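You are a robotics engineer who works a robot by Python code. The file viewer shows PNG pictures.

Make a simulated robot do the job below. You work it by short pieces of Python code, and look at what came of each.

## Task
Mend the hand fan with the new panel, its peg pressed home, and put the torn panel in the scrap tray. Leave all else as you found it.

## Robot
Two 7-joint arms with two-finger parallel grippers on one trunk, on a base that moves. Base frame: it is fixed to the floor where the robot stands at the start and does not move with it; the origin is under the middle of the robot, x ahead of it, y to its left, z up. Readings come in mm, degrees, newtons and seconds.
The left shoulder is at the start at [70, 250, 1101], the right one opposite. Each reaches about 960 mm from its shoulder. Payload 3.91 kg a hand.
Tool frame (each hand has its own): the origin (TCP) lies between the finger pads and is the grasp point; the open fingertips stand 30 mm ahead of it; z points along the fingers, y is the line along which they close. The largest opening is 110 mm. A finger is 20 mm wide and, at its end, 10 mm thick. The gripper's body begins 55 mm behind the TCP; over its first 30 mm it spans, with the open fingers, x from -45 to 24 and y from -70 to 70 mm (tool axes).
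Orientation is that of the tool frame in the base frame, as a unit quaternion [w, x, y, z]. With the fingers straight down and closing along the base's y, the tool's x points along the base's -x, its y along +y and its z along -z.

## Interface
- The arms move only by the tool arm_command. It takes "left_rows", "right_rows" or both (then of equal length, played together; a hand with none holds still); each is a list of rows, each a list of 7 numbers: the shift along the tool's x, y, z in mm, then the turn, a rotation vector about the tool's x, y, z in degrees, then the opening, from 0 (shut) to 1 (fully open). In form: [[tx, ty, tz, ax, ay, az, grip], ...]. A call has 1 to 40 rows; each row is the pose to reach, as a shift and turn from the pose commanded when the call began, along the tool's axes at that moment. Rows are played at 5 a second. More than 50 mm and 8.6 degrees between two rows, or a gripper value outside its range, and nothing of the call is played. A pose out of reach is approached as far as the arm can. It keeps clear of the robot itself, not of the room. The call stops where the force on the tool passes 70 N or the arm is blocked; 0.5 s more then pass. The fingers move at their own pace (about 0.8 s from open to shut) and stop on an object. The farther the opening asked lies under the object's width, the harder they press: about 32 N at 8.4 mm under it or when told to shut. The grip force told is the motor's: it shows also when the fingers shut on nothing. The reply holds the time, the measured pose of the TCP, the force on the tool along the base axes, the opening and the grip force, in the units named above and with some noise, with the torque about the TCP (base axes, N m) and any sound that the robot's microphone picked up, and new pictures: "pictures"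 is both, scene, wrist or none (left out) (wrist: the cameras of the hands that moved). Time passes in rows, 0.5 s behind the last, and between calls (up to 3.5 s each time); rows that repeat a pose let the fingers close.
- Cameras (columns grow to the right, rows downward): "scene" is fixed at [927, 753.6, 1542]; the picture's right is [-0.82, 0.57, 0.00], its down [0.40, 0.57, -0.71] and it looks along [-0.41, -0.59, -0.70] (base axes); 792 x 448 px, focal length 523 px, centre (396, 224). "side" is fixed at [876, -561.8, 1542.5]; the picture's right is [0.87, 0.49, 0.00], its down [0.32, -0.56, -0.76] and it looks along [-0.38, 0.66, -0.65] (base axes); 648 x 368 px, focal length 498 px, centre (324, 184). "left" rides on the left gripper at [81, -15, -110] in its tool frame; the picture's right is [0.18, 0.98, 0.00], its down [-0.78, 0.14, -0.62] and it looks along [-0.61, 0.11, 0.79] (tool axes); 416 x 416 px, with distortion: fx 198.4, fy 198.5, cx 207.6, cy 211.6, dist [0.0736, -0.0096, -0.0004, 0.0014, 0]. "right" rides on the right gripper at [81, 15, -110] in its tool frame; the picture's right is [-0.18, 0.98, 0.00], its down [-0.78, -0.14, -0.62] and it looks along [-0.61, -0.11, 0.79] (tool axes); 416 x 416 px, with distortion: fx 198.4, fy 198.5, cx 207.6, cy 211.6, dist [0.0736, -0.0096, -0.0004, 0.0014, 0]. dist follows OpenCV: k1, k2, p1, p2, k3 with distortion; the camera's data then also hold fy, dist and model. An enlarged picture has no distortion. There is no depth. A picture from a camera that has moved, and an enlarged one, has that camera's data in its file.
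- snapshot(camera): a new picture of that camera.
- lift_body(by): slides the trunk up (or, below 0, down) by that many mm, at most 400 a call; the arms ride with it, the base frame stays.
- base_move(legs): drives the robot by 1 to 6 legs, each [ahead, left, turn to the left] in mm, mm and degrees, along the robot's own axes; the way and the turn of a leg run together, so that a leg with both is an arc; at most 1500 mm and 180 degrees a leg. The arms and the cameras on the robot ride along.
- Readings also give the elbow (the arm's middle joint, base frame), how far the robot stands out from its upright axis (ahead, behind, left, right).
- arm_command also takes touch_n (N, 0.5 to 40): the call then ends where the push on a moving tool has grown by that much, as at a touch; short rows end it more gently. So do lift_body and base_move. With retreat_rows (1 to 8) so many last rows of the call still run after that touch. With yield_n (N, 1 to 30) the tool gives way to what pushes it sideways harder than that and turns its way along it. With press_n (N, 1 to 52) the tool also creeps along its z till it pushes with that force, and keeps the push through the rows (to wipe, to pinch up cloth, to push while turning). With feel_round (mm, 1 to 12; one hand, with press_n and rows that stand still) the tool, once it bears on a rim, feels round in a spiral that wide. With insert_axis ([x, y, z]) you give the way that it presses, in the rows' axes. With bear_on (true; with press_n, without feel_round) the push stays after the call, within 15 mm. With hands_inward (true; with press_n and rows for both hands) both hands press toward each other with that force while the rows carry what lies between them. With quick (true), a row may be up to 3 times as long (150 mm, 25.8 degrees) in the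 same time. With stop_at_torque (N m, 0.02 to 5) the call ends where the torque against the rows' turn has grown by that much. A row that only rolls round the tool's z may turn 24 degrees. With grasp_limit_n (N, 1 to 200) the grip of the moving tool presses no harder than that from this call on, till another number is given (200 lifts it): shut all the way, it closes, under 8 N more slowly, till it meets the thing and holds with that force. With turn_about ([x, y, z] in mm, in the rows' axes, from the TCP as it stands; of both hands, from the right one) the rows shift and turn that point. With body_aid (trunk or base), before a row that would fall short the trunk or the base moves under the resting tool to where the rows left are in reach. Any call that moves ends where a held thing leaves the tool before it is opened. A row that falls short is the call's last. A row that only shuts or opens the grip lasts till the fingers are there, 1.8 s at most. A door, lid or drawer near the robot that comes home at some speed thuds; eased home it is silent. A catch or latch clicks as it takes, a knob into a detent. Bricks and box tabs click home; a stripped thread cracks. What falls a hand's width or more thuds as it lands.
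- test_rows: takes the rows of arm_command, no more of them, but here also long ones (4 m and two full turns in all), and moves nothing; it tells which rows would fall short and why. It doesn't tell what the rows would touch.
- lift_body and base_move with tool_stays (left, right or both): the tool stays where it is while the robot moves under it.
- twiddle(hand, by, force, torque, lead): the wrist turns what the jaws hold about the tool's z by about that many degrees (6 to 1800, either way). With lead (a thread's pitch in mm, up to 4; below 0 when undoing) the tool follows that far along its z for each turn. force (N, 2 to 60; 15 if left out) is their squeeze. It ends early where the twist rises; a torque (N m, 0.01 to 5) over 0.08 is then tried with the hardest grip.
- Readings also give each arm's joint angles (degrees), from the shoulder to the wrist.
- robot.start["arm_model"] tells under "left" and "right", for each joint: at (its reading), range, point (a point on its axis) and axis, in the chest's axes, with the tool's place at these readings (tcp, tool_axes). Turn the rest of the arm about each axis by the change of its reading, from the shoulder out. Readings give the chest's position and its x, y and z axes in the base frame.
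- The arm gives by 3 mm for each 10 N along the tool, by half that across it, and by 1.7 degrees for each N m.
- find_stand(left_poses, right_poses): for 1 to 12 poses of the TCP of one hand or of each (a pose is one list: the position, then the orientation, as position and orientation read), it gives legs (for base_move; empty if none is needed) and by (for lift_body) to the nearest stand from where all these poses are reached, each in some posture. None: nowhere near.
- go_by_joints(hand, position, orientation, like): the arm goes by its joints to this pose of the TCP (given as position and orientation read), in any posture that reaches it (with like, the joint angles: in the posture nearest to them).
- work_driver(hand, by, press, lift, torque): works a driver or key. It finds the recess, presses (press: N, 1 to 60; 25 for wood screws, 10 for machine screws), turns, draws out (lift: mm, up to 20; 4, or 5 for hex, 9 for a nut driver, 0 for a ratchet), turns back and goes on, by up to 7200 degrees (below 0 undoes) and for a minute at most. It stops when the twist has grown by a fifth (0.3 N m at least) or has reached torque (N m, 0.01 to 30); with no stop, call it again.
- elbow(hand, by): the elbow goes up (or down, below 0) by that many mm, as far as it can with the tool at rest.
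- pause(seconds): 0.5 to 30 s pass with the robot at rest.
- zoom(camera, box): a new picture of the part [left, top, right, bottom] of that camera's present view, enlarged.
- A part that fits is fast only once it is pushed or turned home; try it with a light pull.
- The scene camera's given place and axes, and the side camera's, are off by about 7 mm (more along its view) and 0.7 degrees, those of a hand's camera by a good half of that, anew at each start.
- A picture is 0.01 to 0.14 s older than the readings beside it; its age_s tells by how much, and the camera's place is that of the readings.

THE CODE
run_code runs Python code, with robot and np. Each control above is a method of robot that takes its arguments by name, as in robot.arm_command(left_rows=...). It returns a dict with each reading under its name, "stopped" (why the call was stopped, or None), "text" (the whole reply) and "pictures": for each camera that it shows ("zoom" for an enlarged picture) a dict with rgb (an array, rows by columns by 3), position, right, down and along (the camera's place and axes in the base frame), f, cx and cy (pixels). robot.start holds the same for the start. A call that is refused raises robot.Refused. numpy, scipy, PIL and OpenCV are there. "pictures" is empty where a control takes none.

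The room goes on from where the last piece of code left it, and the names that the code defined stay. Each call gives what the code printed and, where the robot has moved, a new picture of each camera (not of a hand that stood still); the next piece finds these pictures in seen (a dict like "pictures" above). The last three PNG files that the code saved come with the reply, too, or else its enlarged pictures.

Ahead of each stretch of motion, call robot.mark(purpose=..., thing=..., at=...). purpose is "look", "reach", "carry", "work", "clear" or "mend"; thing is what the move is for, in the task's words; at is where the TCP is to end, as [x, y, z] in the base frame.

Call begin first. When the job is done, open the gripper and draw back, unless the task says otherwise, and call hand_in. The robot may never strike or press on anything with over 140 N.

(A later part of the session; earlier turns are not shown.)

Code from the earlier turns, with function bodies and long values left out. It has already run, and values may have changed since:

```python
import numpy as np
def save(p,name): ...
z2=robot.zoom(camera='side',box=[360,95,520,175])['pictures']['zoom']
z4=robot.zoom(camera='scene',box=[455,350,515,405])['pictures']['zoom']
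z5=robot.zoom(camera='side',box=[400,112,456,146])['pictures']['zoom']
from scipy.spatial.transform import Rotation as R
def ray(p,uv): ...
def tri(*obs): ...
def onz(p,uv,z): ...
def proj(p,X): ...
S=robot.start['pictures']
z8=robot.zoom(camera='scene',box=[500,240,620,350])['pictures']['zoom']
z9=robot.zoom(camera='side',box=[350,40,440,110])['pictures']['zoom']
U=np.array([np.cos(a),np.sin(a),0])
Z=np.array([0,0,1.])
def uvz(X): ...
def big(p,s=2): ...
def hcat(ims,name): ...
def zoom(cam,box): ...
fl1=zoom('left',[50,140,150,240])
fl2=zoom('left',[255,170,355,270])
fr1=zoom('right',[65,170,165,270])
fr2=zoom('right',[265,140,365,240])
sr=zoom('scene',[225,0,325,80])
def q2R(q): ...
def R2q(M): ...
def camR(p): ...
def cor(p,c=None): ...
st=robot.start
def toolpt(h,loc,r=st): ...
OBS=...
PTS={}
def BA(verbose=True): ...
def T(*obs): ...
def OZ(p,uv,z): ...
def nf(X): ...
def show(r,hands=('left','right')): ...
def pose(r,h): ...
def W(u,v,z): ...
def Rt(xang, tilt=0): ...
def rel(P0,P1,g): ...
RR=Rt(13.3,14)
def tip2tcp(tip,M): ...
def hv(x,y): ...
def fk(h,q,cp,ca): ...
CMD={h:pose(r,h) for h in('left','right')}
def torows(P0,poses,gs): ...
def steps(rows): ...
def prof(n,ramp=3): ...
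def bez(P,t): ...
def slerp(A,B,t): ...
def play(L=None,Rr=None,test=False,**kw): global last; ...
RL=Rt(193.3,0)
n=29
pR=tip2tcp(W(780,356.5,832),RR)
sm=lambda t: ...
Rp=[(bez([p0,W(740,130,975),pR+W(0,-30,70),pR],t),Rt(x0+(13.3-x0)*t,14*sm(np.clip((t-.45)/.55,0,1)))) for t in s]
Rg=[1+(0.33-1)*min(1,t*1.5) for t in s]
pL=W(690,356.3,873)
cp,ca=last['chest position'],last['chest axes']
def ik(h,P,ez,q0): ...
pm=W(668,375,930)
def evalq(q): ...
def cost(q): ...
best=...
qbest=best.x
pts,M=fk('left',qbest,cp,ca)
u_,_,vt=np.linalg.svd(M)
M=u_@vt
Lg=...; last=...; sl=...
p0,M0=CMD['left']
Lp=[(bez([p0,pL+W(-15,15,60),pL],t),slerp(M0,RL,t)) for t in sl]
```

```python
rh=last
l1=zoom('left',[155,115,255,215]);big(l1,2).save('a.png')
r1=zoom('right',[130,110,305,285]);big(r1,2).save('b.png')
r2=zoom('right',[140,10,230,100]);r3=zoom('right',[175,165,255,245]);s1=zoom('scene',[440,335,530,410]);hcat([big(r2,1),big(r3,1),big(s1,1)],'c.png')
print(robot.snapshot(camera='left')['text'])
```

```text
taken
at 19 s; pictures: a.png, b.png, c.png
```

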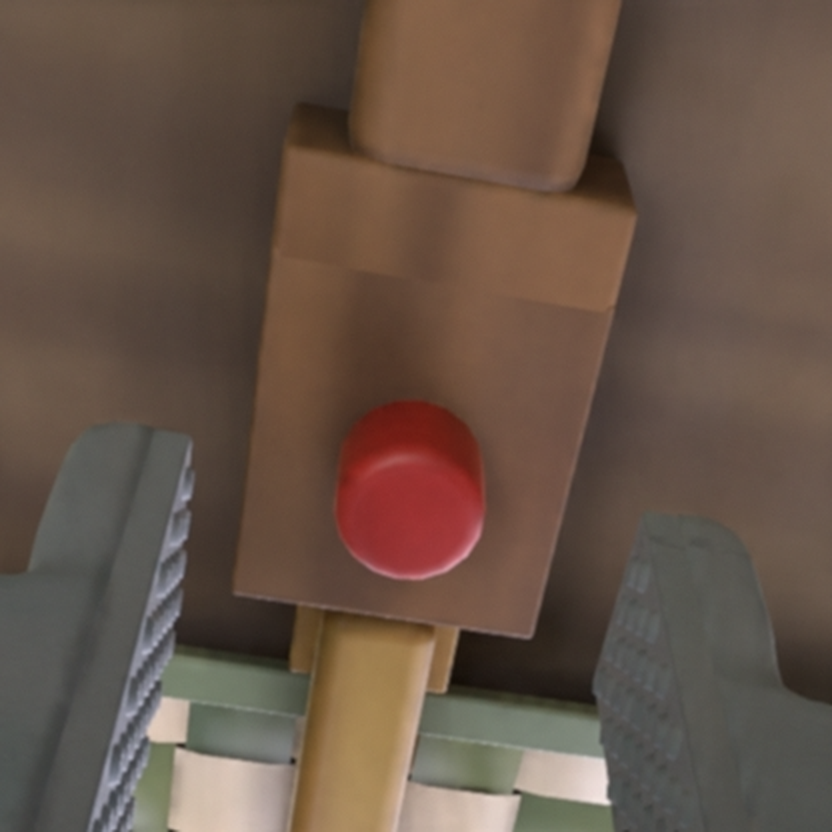

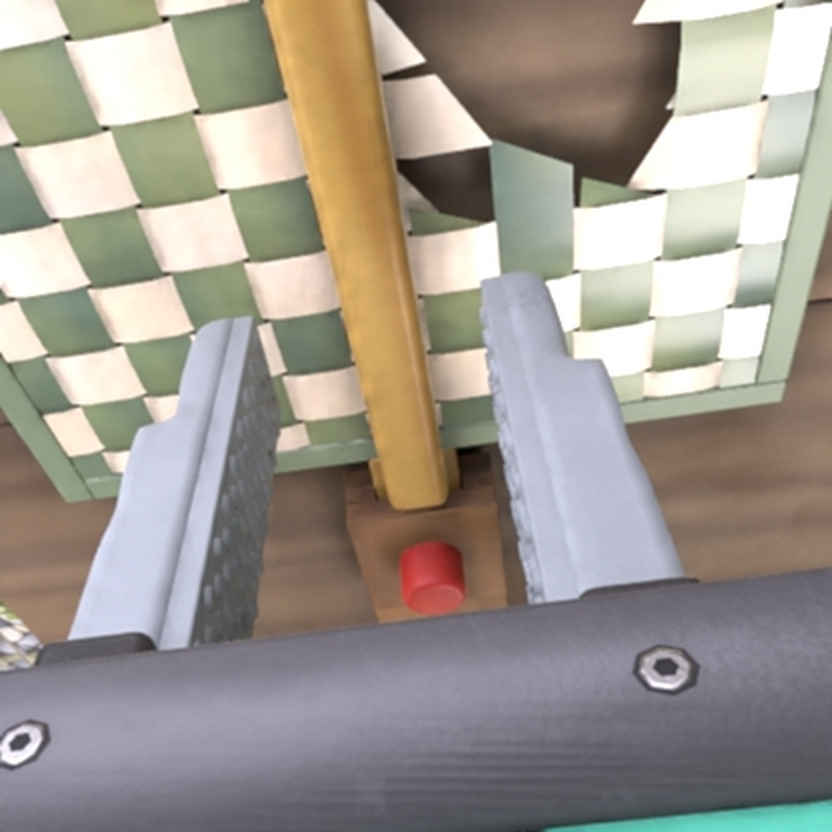

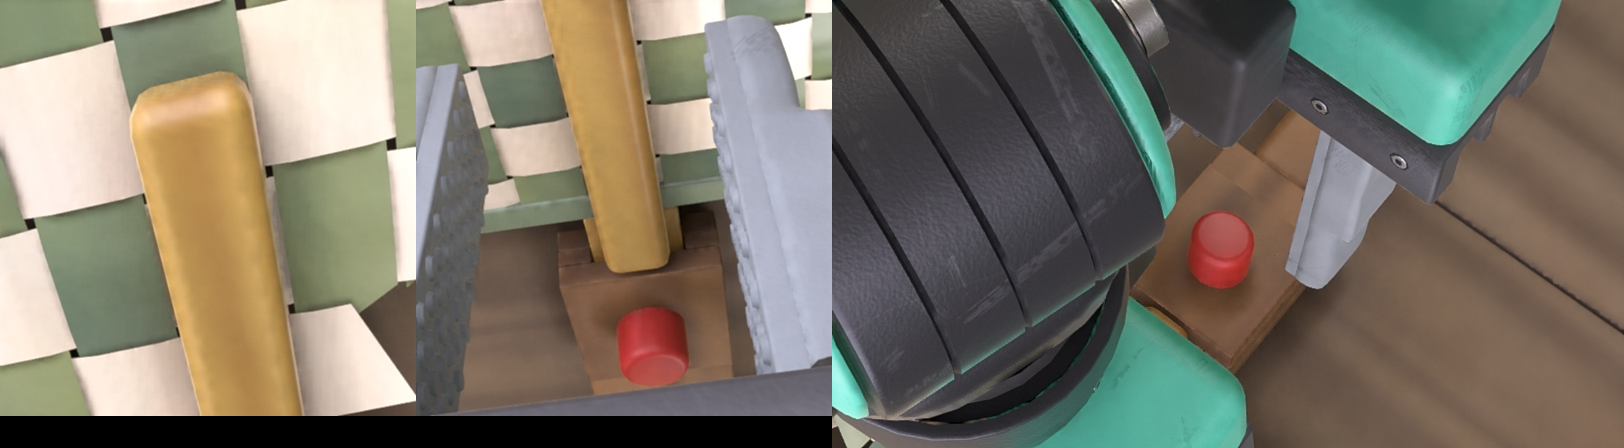

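```python
NOMC={'left':(np.array([81,-15,-110.]),),'right':(np.array([81,15,-110.]),)}
for h in('left','right'):
    p,M=pose(st,h);print(h,M.T@(S[h]['position']-p))
OBS['s--'].append((l1,hv(284,143),1.5));OBS['s-+'].append((l1,hv(637,208),1.5));OBS['s+-'].append((l1,hv(234,595),1.5));OBS['s++'].append((l1,hv(532,639),1.5));OBS['peg'].append((l1,hv(410,521),1.5))
OBS['s++'].append((r3,(560-416,284),2));OBS['s+-'].append((r3,(724-416,262),2));OBS['peg'].append((r3,(655-416,369),2))
OBS['t-+'].append((r1,hv(66,503),1));OBS['t--'].append((r1,hv(782,402),1))
OBS['ribend']=[(r2,(192,112),4),(z2,(557,208),2)]
w=9.6
FIX=[(fl1,toolpt('left',(w,-55,30)),(329,83),2),(fl1,toolpt('left',(-w,-55,30)),(333,177),2),
(fl2,toolpt('left',(w,55,30)),(506-416,58),2),(fl2,toolpt('left',(-w,55,30)),(470-416,136),2),
(fr1,toolpt('right',(w,-55,30)),(298,60),2),(fr1,toolpt('right',(-w,-55,30)),(334,138),2),
(fr2,toolpt('right',(w,55,30)),(489-416,87),2),(fr2,toolpt('right',(-w,55,30)),(485-416,180),2),
(sr,toolpt('right',(w,-55,30)),(381,269),2),(sr,toolpt('right',(-w,-55,30)),(342,281),2),
(z8,toolpt('left',(w,-55,30)),(249,186),2),(z8,toolpt('left',(-w,-55,30)),(211,209),2),
(z9,toolpt('left',(w,55,30)),(330,211),2),(z9,toolpt('left',(-w,55,30)),(367,221),2),
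(l1,toolpt('left',(w,-20.6,30),rh),hv(191,436),2),(l1,toolpt('left',(w,20.6,30),rh),hv(643,515),2),(l1,toolpt('left',(-w,20.6,30),rh),hv(594,686),2),
(r1,toolpt('right',(w,-18,30),rh),hv(252,317),1.5),(r1,toolpt('right',(w,18,30),rh),hv(481,281),1.5),
(s1,toolpt('left',(-w,20.6,30),rh),(1286-832,269),3)]
BA(False)
for f in FIX[-6:]: print(proj(cor(f[0]),f[1])-f[2])
for n_ in ('peg','s+-','s++','t--','t-+'): print(n_,[ (p['cam'],(proj(cor(p),PTS[n_])-uv).round(1).tolist()) for p,uv,s in OBS[n_]])
print('rib edges',[uvz(OZ(r1,hv(*q),813)) for q in [(320,230),(403,220),(385,490),(446,485)]])
print('rib edges',[uvz(OZ(r2,q,813)) for q in [(132,130),(254,110),(200,414),(297,400)]])
print('socket bottom',uvz(T((r3,(714-416,210)),(z4,(236,287)),(z5,(383,303)))[0]))
```

```text
left [  80.6  -15.4 -109.5]
right [  83.44   14.82 -109.54]
scene [ 3.5   4.15 -8.89 -0.09 -0.16  0.15]
side [-1.28  1.36 -1.95  0.03  0.55 -0.06]
left [ 3.88 -2.58  1.75 -0.95 -0.07 -0.2 ]
right [-1.08  3.11  1.57  0.42  0.21 -0.33]
peg [590.47 505.77 828.08] [690.98 356.37 828.08] sd [0.47 0.36 0.63]
s-- [563.55 481.32 815.1 ] [659.16 338.77 815.1 ] sd [0.47 0.4  0.76]
s-+ [555.67 515.88 815.05] [659.44 374.21 815.05] sd [0.46 0.4  0.8 ]
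s+- [613.94 493.12 815.81] [710.92 338.66 815.81] sd [0.47 0.41 0.62]
s++ [605.84 527.77 815.84] [711.   374.24 815.84] sd [0.46 0.36 0.62]
t-- [642.   433.62 809.18] [724.53 274.29 809.18] sd [0.71 0.6  0.99]
t-+ [604.61 593.25 809.76] [724.87 438.25 809.76] sd [0.64 0.49 0.82]
t+- [802.22 472.6  812.21] [889.42 275.37 812.21] sd [0.91 0.83 1.45]
hole [656.02 -17.69 808.79] [ 634.35 -168.13  808.79] sd [0.53 0.7  0.74]
n-- [700.21 -95.07 808.32] [ 659.56 -253.6   808.32] sd [0.68 0.94 0.9 ]
n-+ [679.5   68.17 807.87] [676.95 -89.98 807.87] sd [0.56 0.69 0.92]
n+- [863.45 -73.4  808.96] [ 823.41 -270.06  808.96] sd [0.89 1.05 1.28]
T-- [ 576.44 -210.65  795.85] [ 512.51 -337.61  795.85] sd [1.75 1.81 2.93]
T-+ [391.09 586.79 797.89] [515.59 481.08 797.89] sd [0.97 0.82 1.45]
strip [-508.25  417.68    5.11] [-398.53  523.4     5.11] sd [11.08  4.74 11.66]
n++ [841.8   89.84 808.24] [ 839.89 -106.22  808.24] sd [1.21 0.96 1.69]
tc- [643.68 -29.71 808.06] [ 619.58 -176.99  808.06] sd [0.62 0.65 0.83]
tc+ [641.16  -9.68 808.66] [ 621.74 -156.92  808.66] sd [0.52 0.61 0.78]
ribend [761.53 545.19 817.82] [866.52 355.37 817.82] sd [0.65 0.62 1.87]
[ 4.26 -2.84]
[-1.96 -5.48]
[-1.78 -7.77]
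[ 0.4  -3.78]
[-3.75 -3.29]
[-2.79  1.03]
peg [('scene', [0.5, 2.2]), ('side', [1.4, -1.2]), ('left', [-1.0, -0.6]), ('right', [-0.6, 0.7])]
s+- [('scene', [-0.6, 0.8]), ('side', [0.8, -0.1]), ('left', [3.0, 0.3]), ('left', [-1.5, 0.5]), ('left', [-1.2, -1.0]), ('right', [-3.0, 0.4])]
s++ [('scene', [-0.6, 0.1]), ('side', [0.6, -0.2]), ('left', [1.2, 0.3]), ('left', [-1.7, -0.4]), ('left', [-0.6, -0.4]), ('right', [-2.3, 0.3])]
t-- [('scene', [0.8, -1.4]), ('side', [-1.1, -1.5]), ('left', [1.3, 0.5]), ('right', [0.3, -1.5])]
t-+ [('scene', [0.7, -1.2]), ('side', [0.0, -0.4]), ('left', [1.3, 0.2]), ('left', [-2.4, -0.0]), ('right', [-0.3, -0.9])]
rib edges [array([790.55, 363.46, 813.  ]), array([789.78, 349.15, 813.  ]), array([716.68, 363.6 , 813.  ]), array([715.43, 349.52, 813.  ])]
rib edges [array([865.3 , 362.87, 813.  ]), array([864.62, 348.92, 813.  ]), array([834.  , 363.23, 813.  ]), array([833.36, 349.66, 813.  ])]
socket bottom [710.88 338.48 801.06]
at 19 s; pictures: none, as the robot has not moved
```

```python
def line(h,P1,n,g0,g1,ramp=2):
    p0,M0=CMD[h];s=prof(n,ramp) if n>1 else [1.]
    return [(p0+(P1[0]-p0)*t,slerp(M0,P1[1],t)) for t in s],[g0+(g1-g0)*t for t in s]
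gR=tip2tcp(W(780,356.3,812.6),RR);gL=W(690.8,356.3,847.7)
robot.mark(purpose='reach',thing='torn panel and peg',at=[float(v) for v in gR])
r=play(line('left',(gL,RL),6,.36,.26),line('right',(gR,RR),6,.33,.22),touch_n=4)
l2=zoom('left',[160,150,260,250]);r4=zoom('right',[155,140,265,250]);hcat([big(l2,2),big(r4,2)],'a.png')
s2=zoom('scene',[445,345,525,405]);save(s2,'b.png')
```

```text
left err [0.55 1.04 1.3 ] [ 0.37 -0.19 -0.48]
right err [ 0.89 -0.68 -0.01] [-0.31 -0.14  0.03]
t 21.2 stopped: None
left uvz [691.35 357.34 849.  ] q [0.002, -0.12, 0.993, -0.003] F [-0.94 -0.08 -0.4 ] M [-0.02, -0.01, 0.02] open 28.1 grip 0.1
   j [73.8, 23.7, -79.2, 101.7, 76.1, -96.5, 63.3] elbow [502.45 671.93 999.8 ]
right uvz [788.15 355.62 841.7 ] q [0.017, 0.986, 0.115, -0.122] F [ 0.27 -0.17  0.3 ] M [-0.01, -0.03, 0.0] open 24.7 grip 0.1
   j [78.3, 8.7, -81.4, 66.7, -90.3, 96.5, 70.7] elbow [ 682.04   13.66 1022.6 ]
["left joints allow a turn about the tool's z of: [170.0, -110.0]", "right joints allow a turn about the tool's z of: [100.0, -160.0]"]
at 21 s; pictures: scene, right, left, side, a.png, b.png
```

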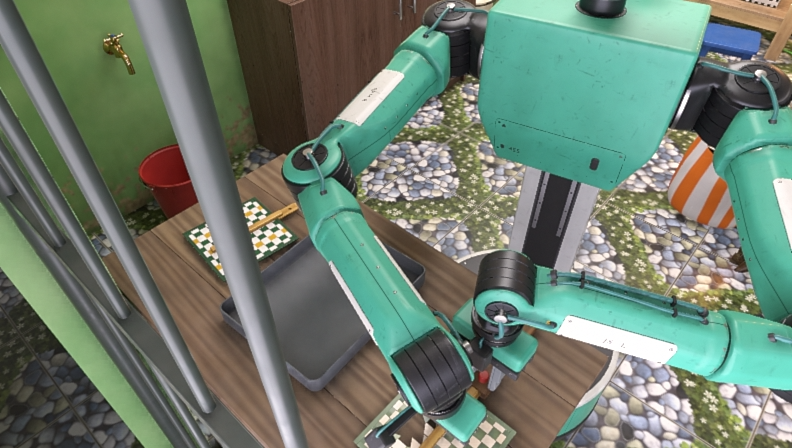

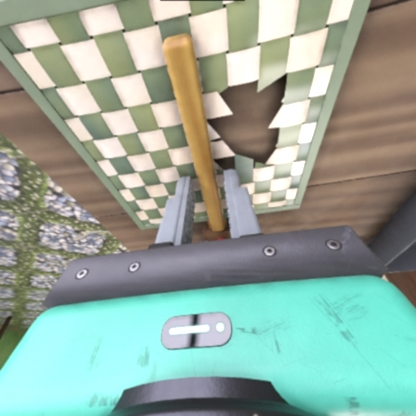

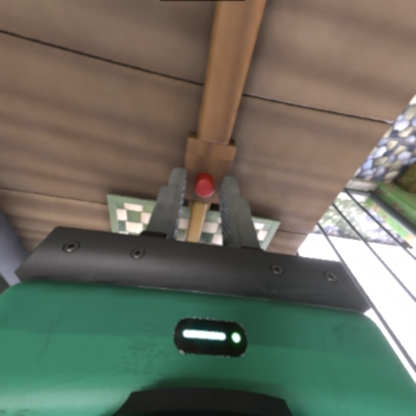

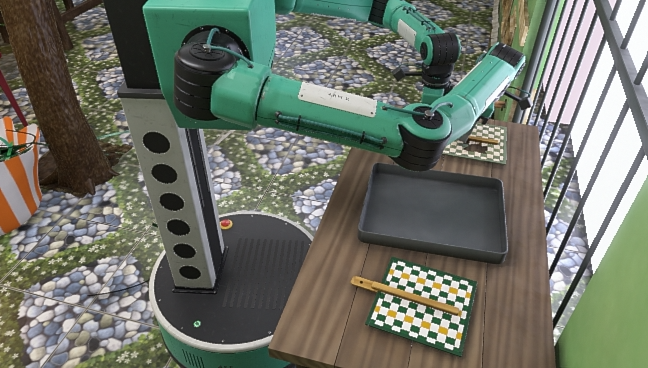

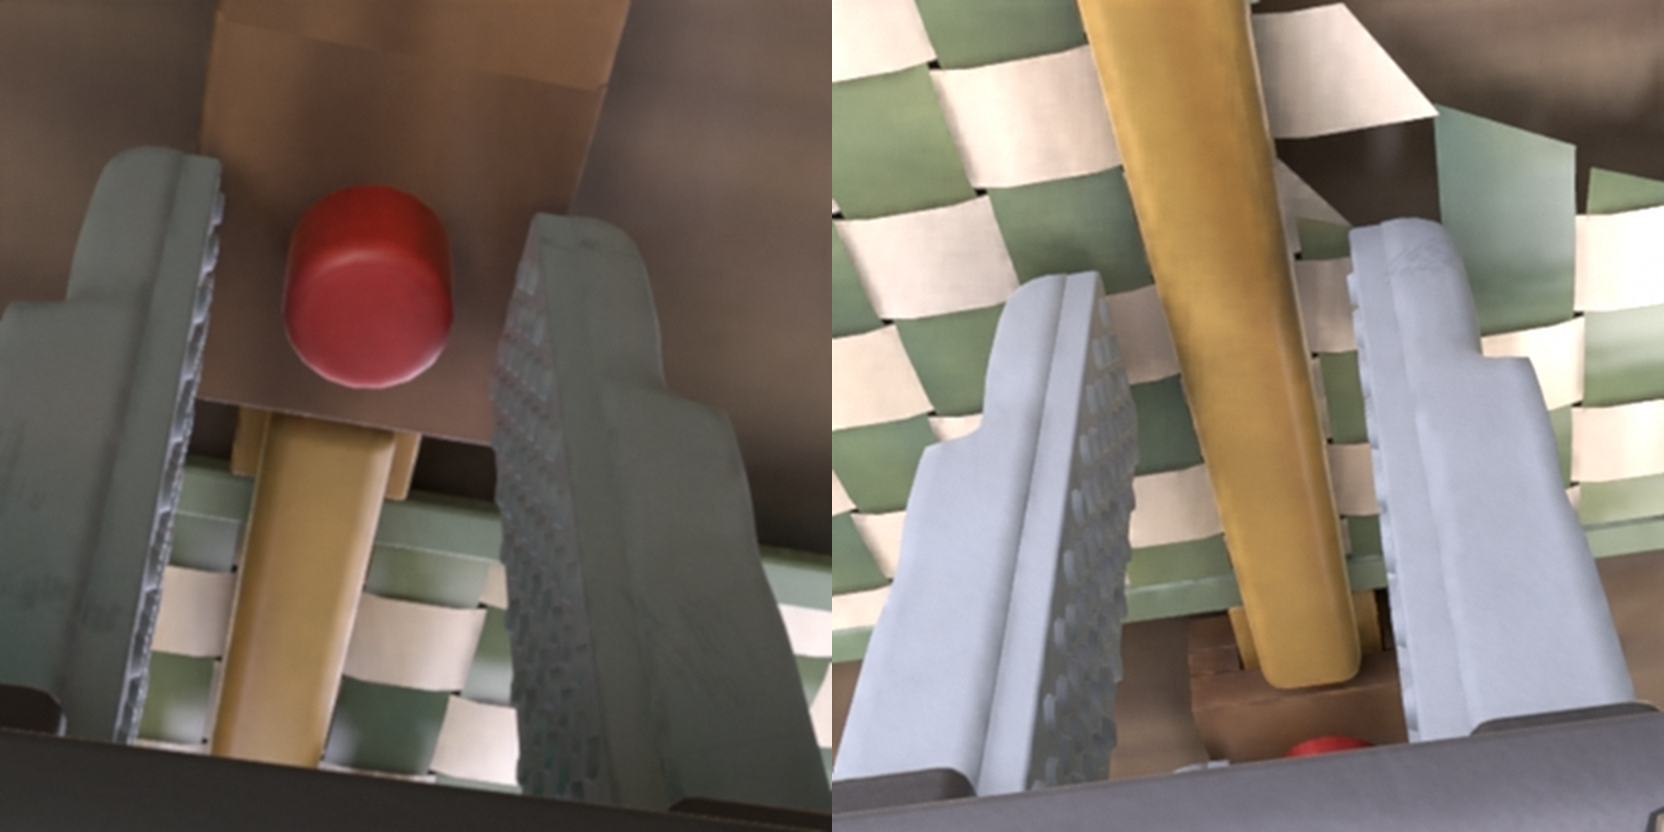

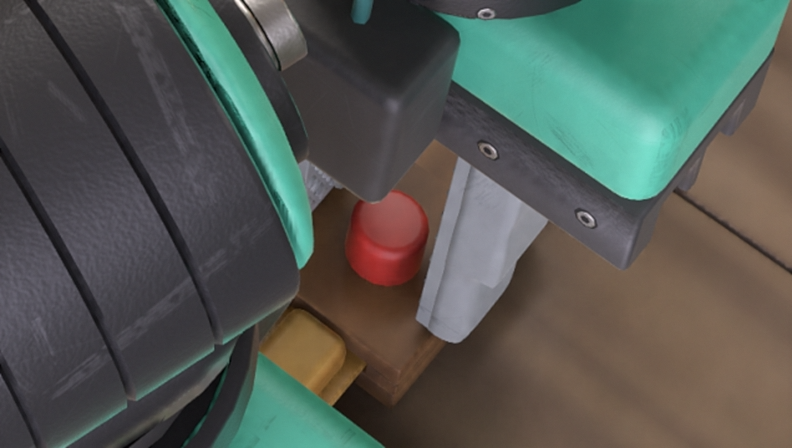

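```python
def nomR(h):
    # nominal camera axes in the tool frame
    sg=1 if h=='left' else -1
    rt=np.array([0.1776*sg,0.9841,0]);al=np.array([-0.6058,0.1093*sg,0.788]);al/=np.linalg.norm(al);rt-=al*(rt@al);rt/=np.linalg.norm(rt)
    return np.array([rt,np.cross(al,rt),al]).T
def intool(p):
    q=dict(p);h=p['cam'];q['position']=NOMC[h][0];q['right'],q['down'],q['along']=nomR(h).T;return cor(q)
def campose(p):
    h=p['cam'];M=camR(p)@nomR(h).T;return np.array(p['position'])-M@NOMC[h][0],M
def meanpose(h,n=8):
    Ps=[]
    for i in range(n):
        p=robot.snapshot(camera=h)['pictures'][h];p['cam']=h;Ps.append(campose(p))
    P=np.array([p[0] for p in Ps]);M=R.from_matrix(np.array([p[1] for p in Ps])).mean().as_matrix()
    return P.mean(0),M,P.std(0)
for h,Mref in(('left',RL),('right',RR)):
    p,M,sd=meanpose(h,5);print(h,uvz(p),sd,np.degrees(R.from_matrix(Mref.T@M).as_rotvec()))
L2=intool(l2)
print('pads',[onz(L2,hv(*q),30) for q in[(220,159),(537,212),(488,385)]])
for zz in (19,20,21,22): print(zz,'peg top',onz(L2,hv(369,324),zz),'sock',onz(L2,hv(198,398),zz+12.4),onz(L2,hv(216,24),zz+12.4),onz(L2,hv(607,86),zz+12.4))
X,e=T((l2,hv(488,385)),(s2,(416,321)));print('tip corner',uvz(X),e)
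X,e=T((l2,hv(369,324)),(s2,(389,218)));print('peg',uvz(X),e)
R4=intool(r4)
print('pads',[onz(R4,hv(q[0]-832,q[1]),30) for q in[(1098,271),(1349,229)]],'rib',[onz(R4,hv(q[0]-832,q[1]),27) for q in[(1152,270),(1288,248)]])
```

```text
left [692.29 356.14 849.82] [0. 0. 0.] [ 0.38 -0.09 -0.38]
right [787.16 356.22 842.7 ] [0. 0. 0.] [-0.41 -0.08  0.11]
pads [array([ 11.09, -14.98,  30.  ]), array([11.05, 14.52, 30.  ]), array([-8.75, 14.21, 30.  ])]
19 peg top [ 3.11  0.27 19.  ] sock [-16.61 -14.18  31.4 ] [ 23.09 -16.82  31.4 ] [23.67 17.99 31.4 ]
20 peg top [ 2.48  0.37 20.  ] sock [-17.33 -14.2   32.4 ] [ 22.66 -16.86  32.4 ] [23.25 18.2  32.4 ]
21 peg top [ 1.85  0.46 21.  ] sock [-18.05 -14.22  33.4 ] [ 22.23 -16.9   33.4 ] [22.82 18.41 33.4 ]
22 peg top [ 1.22  0.55 22.  ] sock [-18.76 -14.24  34.4 ] [ 21.8  -16.94  34.4 ] [22.4  18.62 34.4 ]
tip corner [701.19 370.63 819.27] [0.36 0.36]
peg [690.76 356.22 828.49] [0.27 0.27]
pads [array([  8.11, -12.74,  30.  ]), array([ 8.39, 13.41, 30.  ])] rib [array([ 8.78, -6.78, 27.  ]), array([ 8.85,  7.14, 27.  ])]
at 21 s; pictures: none, as the robot has not moved
```

```python
def tool(h,d,rv=(0,0,0)):
    p,M=CMD[h];return p+M@np.array(d,float),M@R.from_rotvec(np.radians(rv)).as_matrix()
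CMD['left']=(W(691.7,356.6,849.2),RL@R.from_rotvec(np.radians([.37,-.14,-.43])).as_matrix())
CMD['right']=(W(787.6,356.0,841.9),RR@R.from_rotvec(np.radians([-.3,-.08,0.02])).as_matrix())
PL=(tool('left',(0.8,0.4,2.0))[0],RL);PR=(CMD['right'][0]-0.6*Z,RR)
robot.mark(purpose='reach',thing='torn panel and peg',at=[float(v) for v in PR[0]])
r=play(([PL]*2,[.26,0]),([PR]*2,[.22,0]))
robot.mark(purpose='work',thing='hand fan',at=[float(v) for v in PR[0]])
down=[float(v) for v in RR.T@(-Z)]
r=play(None,([PR]*3,[0]*3),press_n=20,bear_on=True,insert_axis=down)
l3=zoom('left',[160,150,260,250]);r5=zoom('right',[155,140,265,250]);hcat([big(l3,2),big(r5,2)],'a.png')
s3=zoom('scene',[445,345,525,405]);save(s3,'b.png')
```

```text
left err [ 0.02 -0.16 -0.5 ] [-0.34 -0.04  0.09]
right err [ 0.21 -0.09  0.5 ] [-0.03  0.24 -0.12]
t 22.3 stopped: None
left uvz [690.92 356.82 846.7 ] q [0.0, -0.115, 0.993, 0.003] F [-0.21 -0.46  0.3 ] M [0.01, 0.05, 0.02] open 14.8 grip 31.8
   j [73.9, 23.5, -79.6, 101.7, 75.8, -96.8, 63.0] elbow [ 502.78  675.04 1001.3 ]
right uvz [787.81 355.91 841.8 ] q [0.014, 0.986, 0.116, -0.119] F [-0.37  0.19 -1.3 ] M [0.01, 0.0, 0.01] open 12.8 grip 31.4
   j [78.2, 8.9, -81.3, 67.2, -90.5, 96.1, 70.9] elbow [ 687.23   13.46 1023.1 ]
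["left joints allow a turn about the tool's z of: [170.0, -110.0]", "right joints allow a turn about the tool's z of: [100.0, -160.0]"]
right err [ 0.4  -0.13  0.3 ] [ 0.08  0.25 -0.13]
t 23.1 stopped: None
left uvz [690.23 355.65 847.3 ] q [0.001, -0.115, 0.993, 0.003] F [0.24 0.15 0.2 ] M [0.01, 0.03, -0.01] open 14.8 grip 31.4
   j [73.8, 23.5, -79.6, 101.5, 75.8, -96.7, 62.8] elbow [ 503.46  672.72 1000.6 ]
right uvz [788.   355.87 841.6 ] q [0.013, 0.986, 0.116, -0.119] F [-2.69 -2.24 21.6 ] M [-0.09, 0.04, -0.05] open 12.8 grip 31.7
   j [78.1, 8.7, -81.4, 66.5, -90.5, 96.0, 70.5] elbow [ 685.94   15.41 1022.7 ]
["right joints allow a turn about the tool's z of: [100.0, -170.0]"]
at 23 s; pictures: scene, right, left, side, a.png, b.png
```

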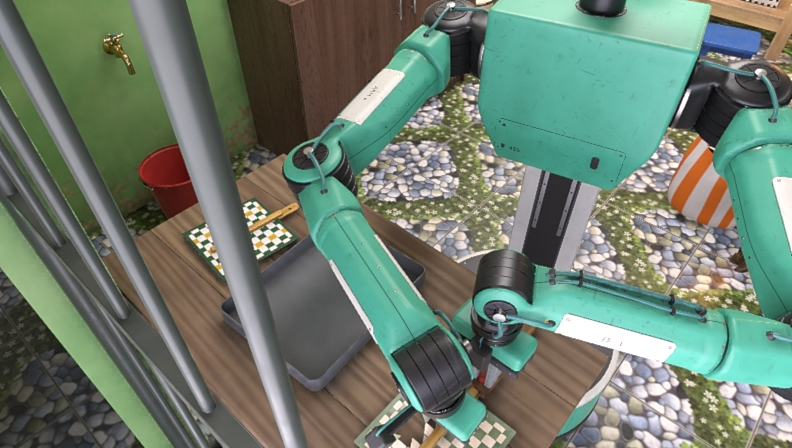

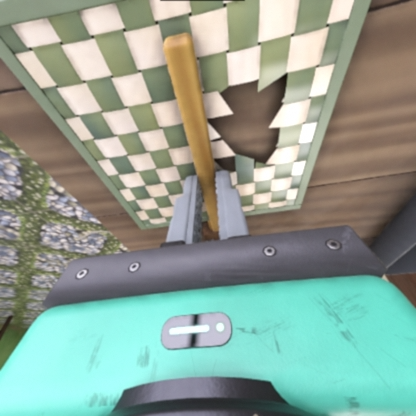

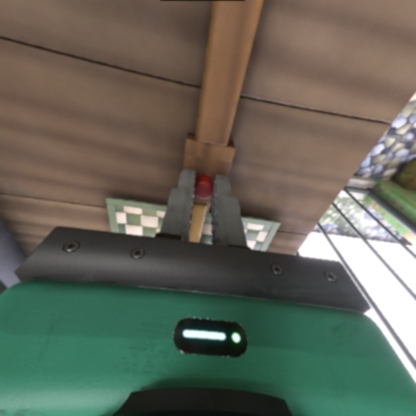

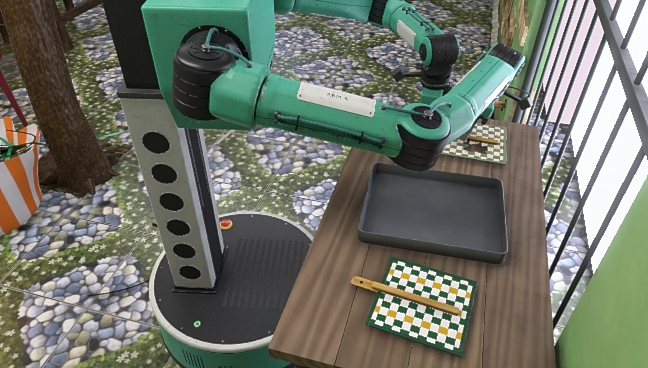

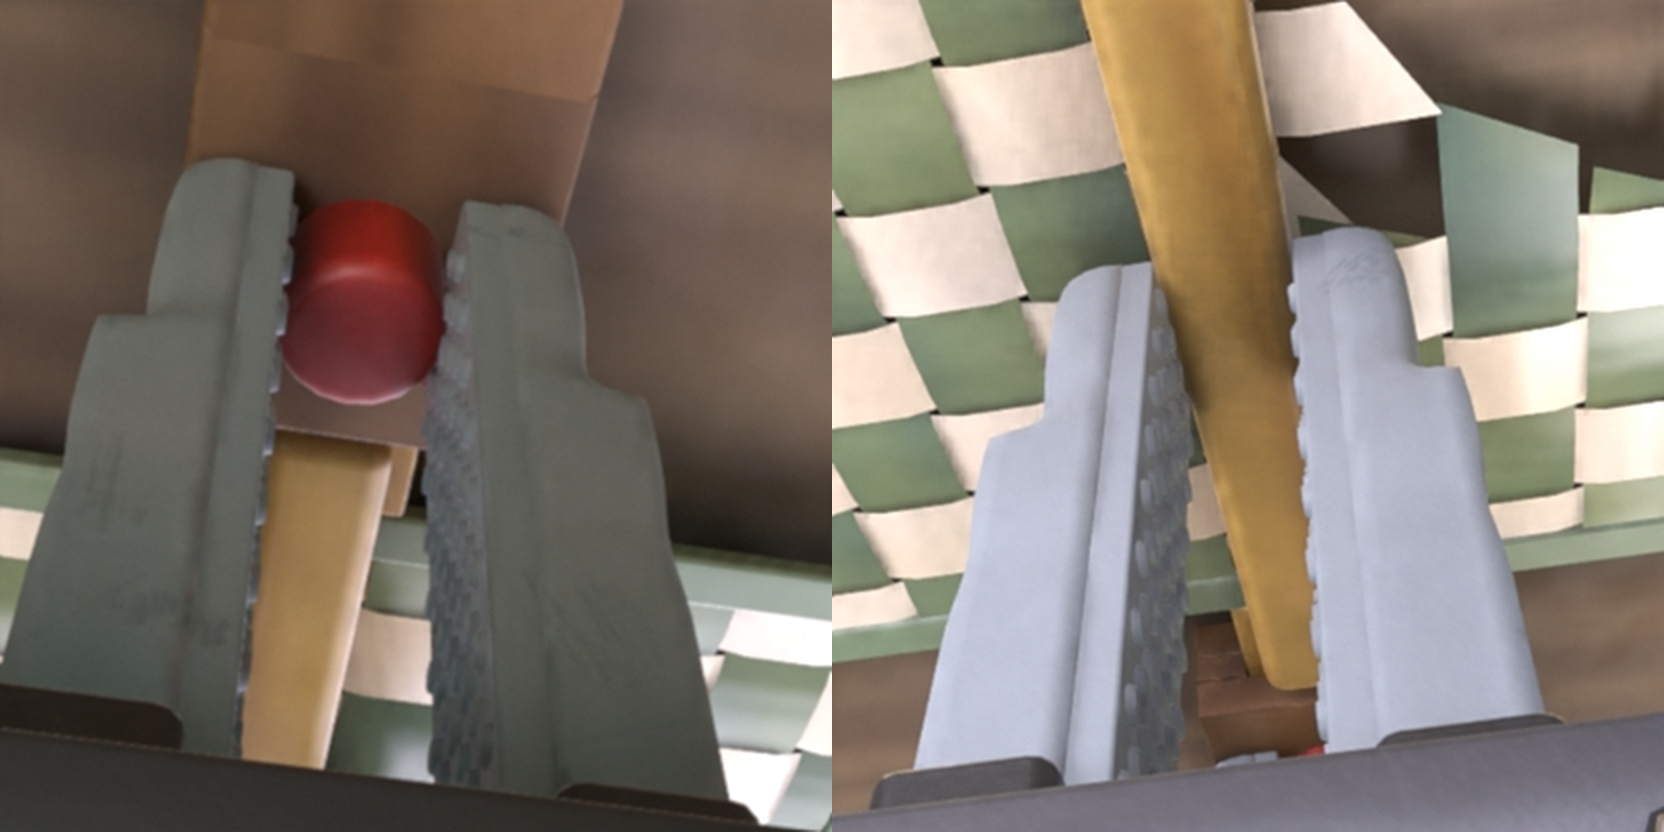

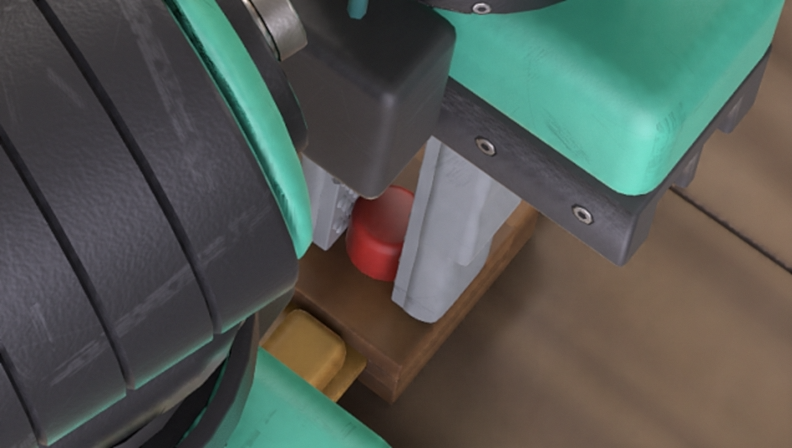

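```python
HOME_L=CMD['left'];HOME_R=CMD['right']
ref_r_far=zoom('right',[130,15,230,115]);ref_r_all=zoom('right',[0,0,416,416]);ref_l_all=zoom('left',[90,0,330,240])
PU=(HOME_L[0]+23*Z,RL)
robot.mark(purpose='work',thing='peg',at=[float(v) for v in PU[0]])
r=play(line('left',PU,7,0,0,1),None,touch_n=25)
l4=zoom('left',[160,120,260,220]);r6=zoom('right',[155,140,265,250]);hcat([big(l4,2),big(r6,2)],'a.png')
s4=zoom('scene',[445,345,525,405]);save(s4,'b.png')
```

```text
left err [-0.45 -1.28 -0.7 ] [-0.33 -0.15  0.09]
t 25.2 stopped: None
left uvz [690.45 355.7  869.5 ] q [0.001, -0.115, 0.993, 0.003] F [-0.02 -0.1   0.1 ] M [0.02, -0.02, -0.02] open 14.8 grip 31.7
   j [75.5, 23.3, -78.2, 101.8, 77.6, -98.6, 63.2] elbow [ 506.08  671.18 1012.7 ]
right uvz [788.27 356.11 841.6 ] q [0.011, 0.986, 0.115, -0.12] F [-0.41 -0.42 19.7 ] M [-0.08, 0.03, -0.01] open 12.8 grip 32.0
   j [78.1, 8.8, -81.3, 66.6, -90.5, 95.9, 70.5] elbow [ 681.13   14.6  1021.8 ]
["left joints allow a turn about the tool's z of: [160.0, -110.0]", 'heard: pop']
at 25 s; pictures: scene, left, side, a.png, b.png
```

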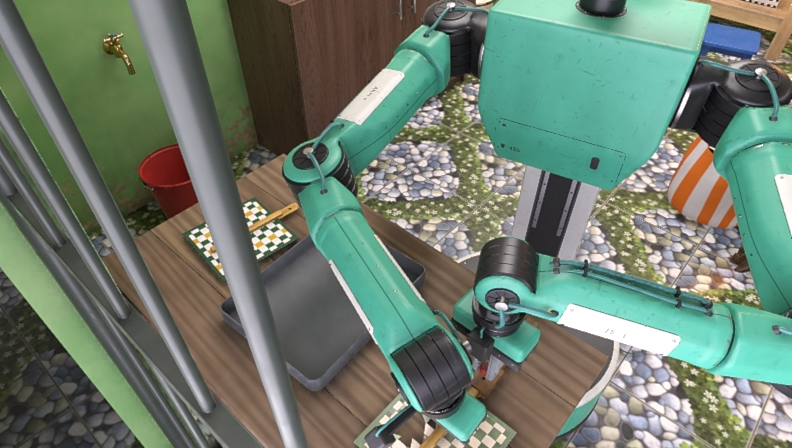

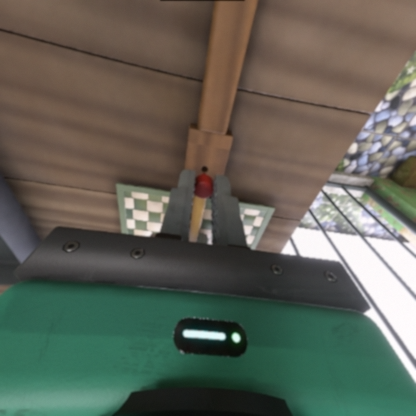

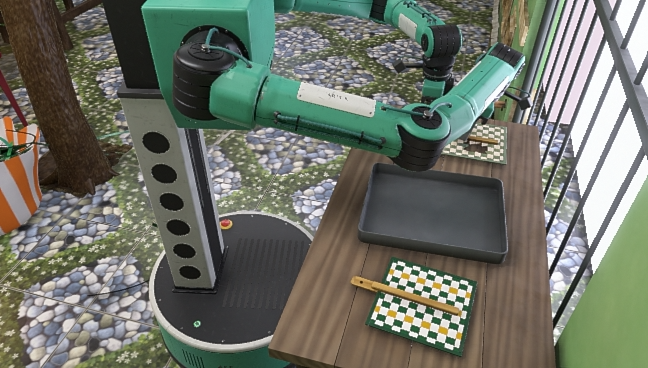

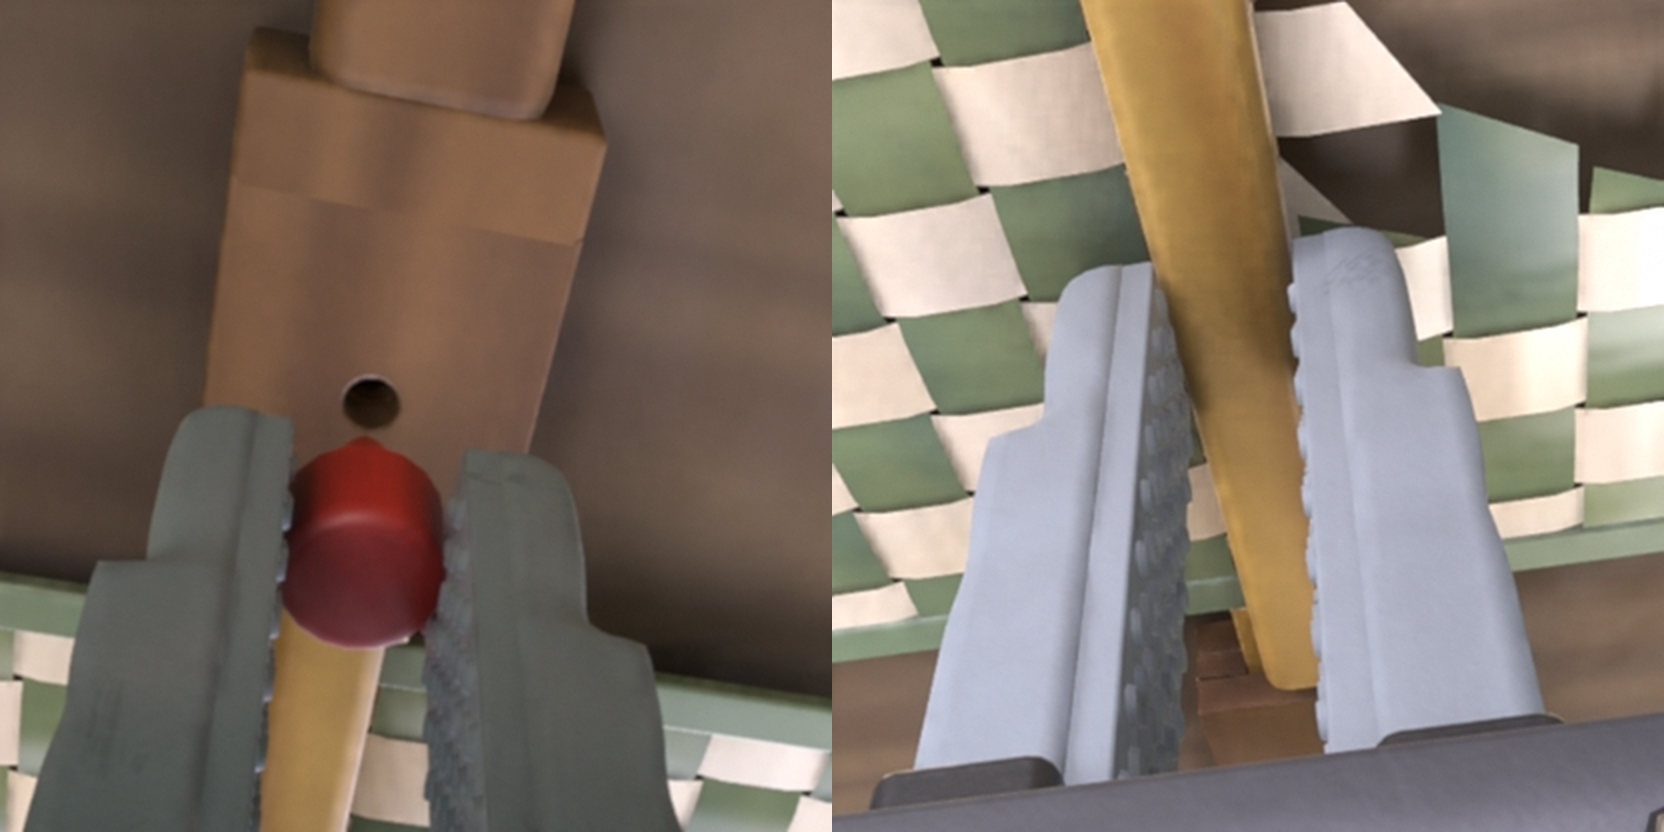

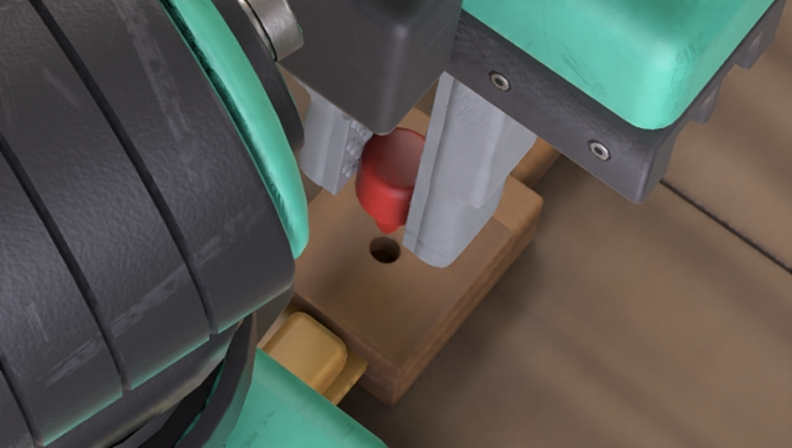

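```python
X,e=T((l4,hv(365,441)),(s4,(387,228)));print('tip',uvz(X),e)
X,e=T((l4,hv(371,401)),(s4,(384.5,250)));print('hole',uvz(X),e)
P1=(HOME_R[0]+14*U,RR)
robot.mark(purpose='work',thing='torn panel',at=[float(v) for v in HOME_R[0]+46*U])
r=play(None,line('right',P1,4,0,0,2),press_n=2,insert_axis=down)
l5=zoom('left',[160,120,260,220]);r7=zoom('right',[155,140,265,250]);hcat([big(l5,2),big(r7,2)],'a.png')
s5=zoom('scene',[445,345,525,405]);save(s5,'b.png')
```

```text
tip [690.59 356.43 824.37] [0.49 0.49]
hole [690.38 356.89 815.79] [0.53 0.53]
right err [-2.55  0.54  1.6 ] [ 0.21  0.15 -0.15]
t 26.3 stopped: None
left uvz [692.35 356.79 868.7 ] q [0.001, -0.115, 0.993, 0.003] F [ 0.37 -0.19  0.  ] M [0.02, 0.02, -0.03] open 14.8 grip 31.4
   j [75.5, 23.3, -78.1, 101.9, 77.7, -98.7, 63.3] elbow [ 506.08  671.18 1012.7 ]
right uvz [799.05 356.54 842.9 ] q [0.012, 0.986, 0.116, -0.12] F [-0.25  0.26  2.1 ] M [0.02, 0.07, 0.01] open 12.8 grip 32.0
   j [78.6, 8.0, -81.4, 63.9, -90.5, 96.2, 68.6] elbow [ 681.6    15.31 1024.5 ]
["right joints allow a turn about the tool's z of: [100.0, -240.0]"]
at 26 s; pictures: scene, right, side, a.png, b.png
```

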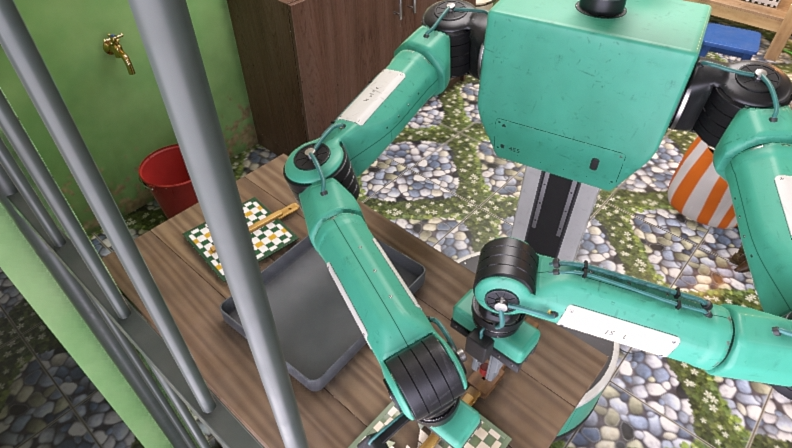

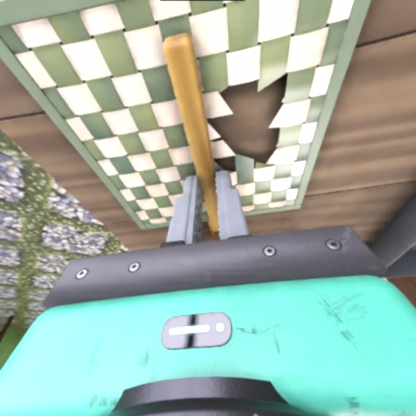

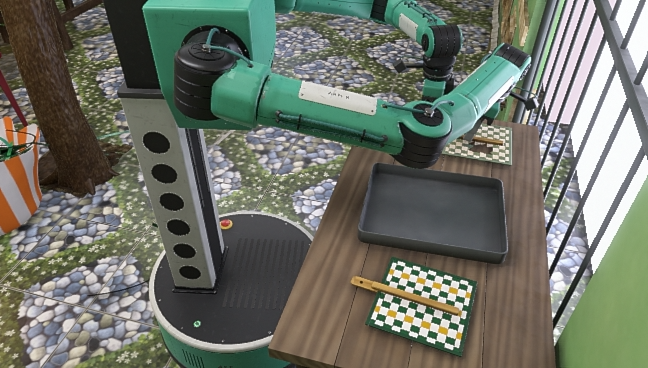

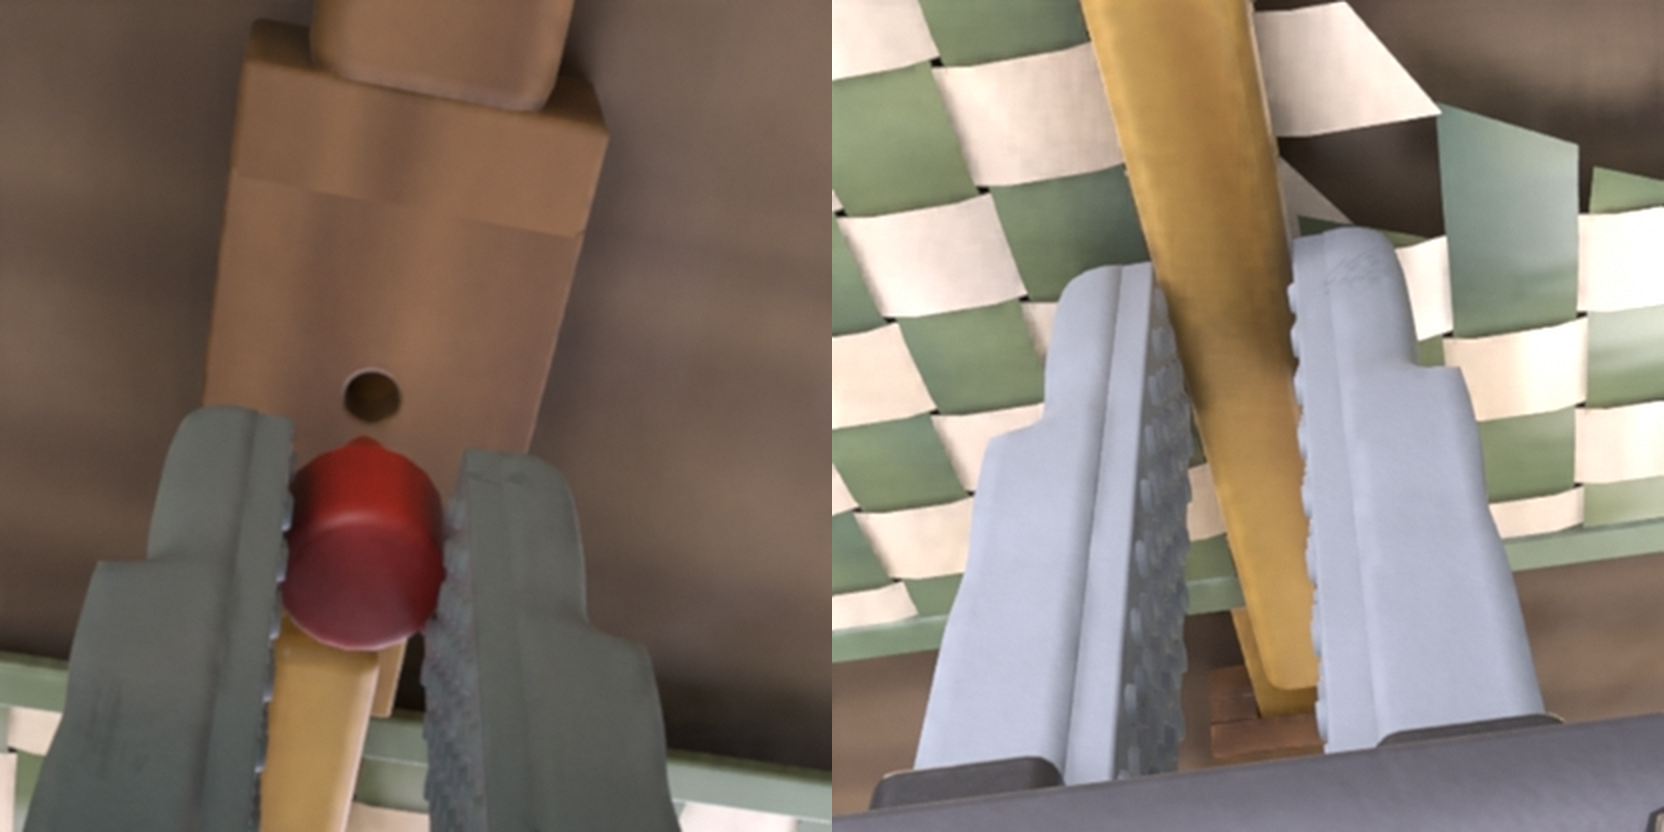

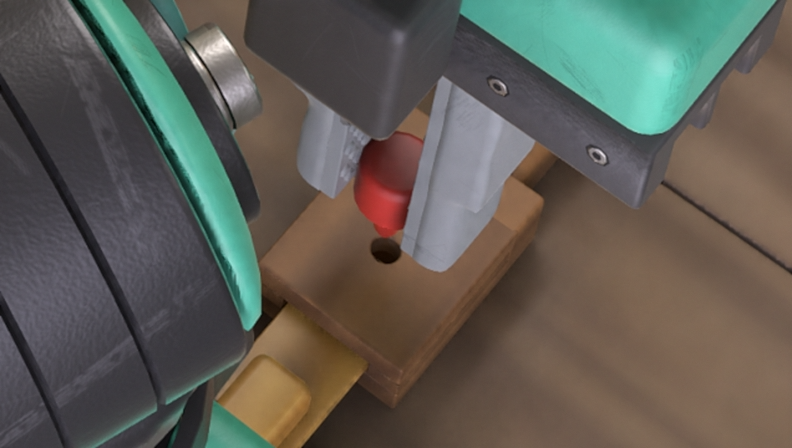

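```python
CMD['right']=(W(799.2,356.3,842.2),RR)
p0=CMD['right'][0]
slide=[(p0+d*U+0.2*Z*min(1,d/10),RR) for d in (4,11,19,27,33)]
RT=Rt(16,14);pT=tip2tcp(W(738,60,813.0),RT)
pa=p0+33*U+0.2*Z
ctrl=[pa,pa+W(14,0,0),pa+W(5,0,75),pa+W(0,-110,85),pT+W(25,70,85),pT+W(0,0,85),pT+W(0,0,9)]
tt=np.linspace(0,1,400);C=np.array([bez(ctrl,t) for t in tt]);Ls=np.r_[0,np.cumsum(np.linalg.norm(np.diff(C,axis=0),axis=1))]
def along(ctrl,s):
    tt=np.linspace(0,1,400);C=np.array([bez(ctrl,t) for t in tt]);Ls=np.r_[0,np.cumsum(np.linalg.norm(np.diff(C,axis=0),axis=1))]
    return [np.array([np.interp(x*Ls[-1],Ls,C[:,k]) for k in range(3)]) for x in s]
s=prof(16,5)
carry=[(p,slerp(RR,RT,t)) for p,t in zip(along(ctrl,s),s)]
print(np.array([uvz(p+30*M[:,2]) for p,M in slide+carry]))
path=slide+carry
play(None,(path,[0]*len(path)),test=True)
```

```text
[[795.94 356.3  813.17]
 [802.94 356.3  813.29]
 [810.94 356.3  813.29]
 [818.94 356.3  813.29]
 [824.94 356.3  813.29]
 [828.9  355.83 816.91]
 [830.93 352.06 827.43]
 [830.44 342.18 841.37]
 [827.36 324.77 855.81]
 [821.59 299.93 868.68]
 [813.03 268.34 878.98]
 [803.27 236.06 885.42]
 [792.6  203.63 888.93]
 [781.18 171.26 889.8 ]
 [769.18 139.17 887.74]
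 [756.92 107.76 881.45]
 [747.17  83.37 870.34]
 [741.08  68.07 854.69]
 [738.65  61.78 839.01]
 [738.06  60.18 827.71]
 [738.    60.   822.  ]]
right_rows 21 (np.float64(34.30068712356739), np.float64(0.2454545454545471))
every row is in reach
at 26 s; pictures: scene, side
```

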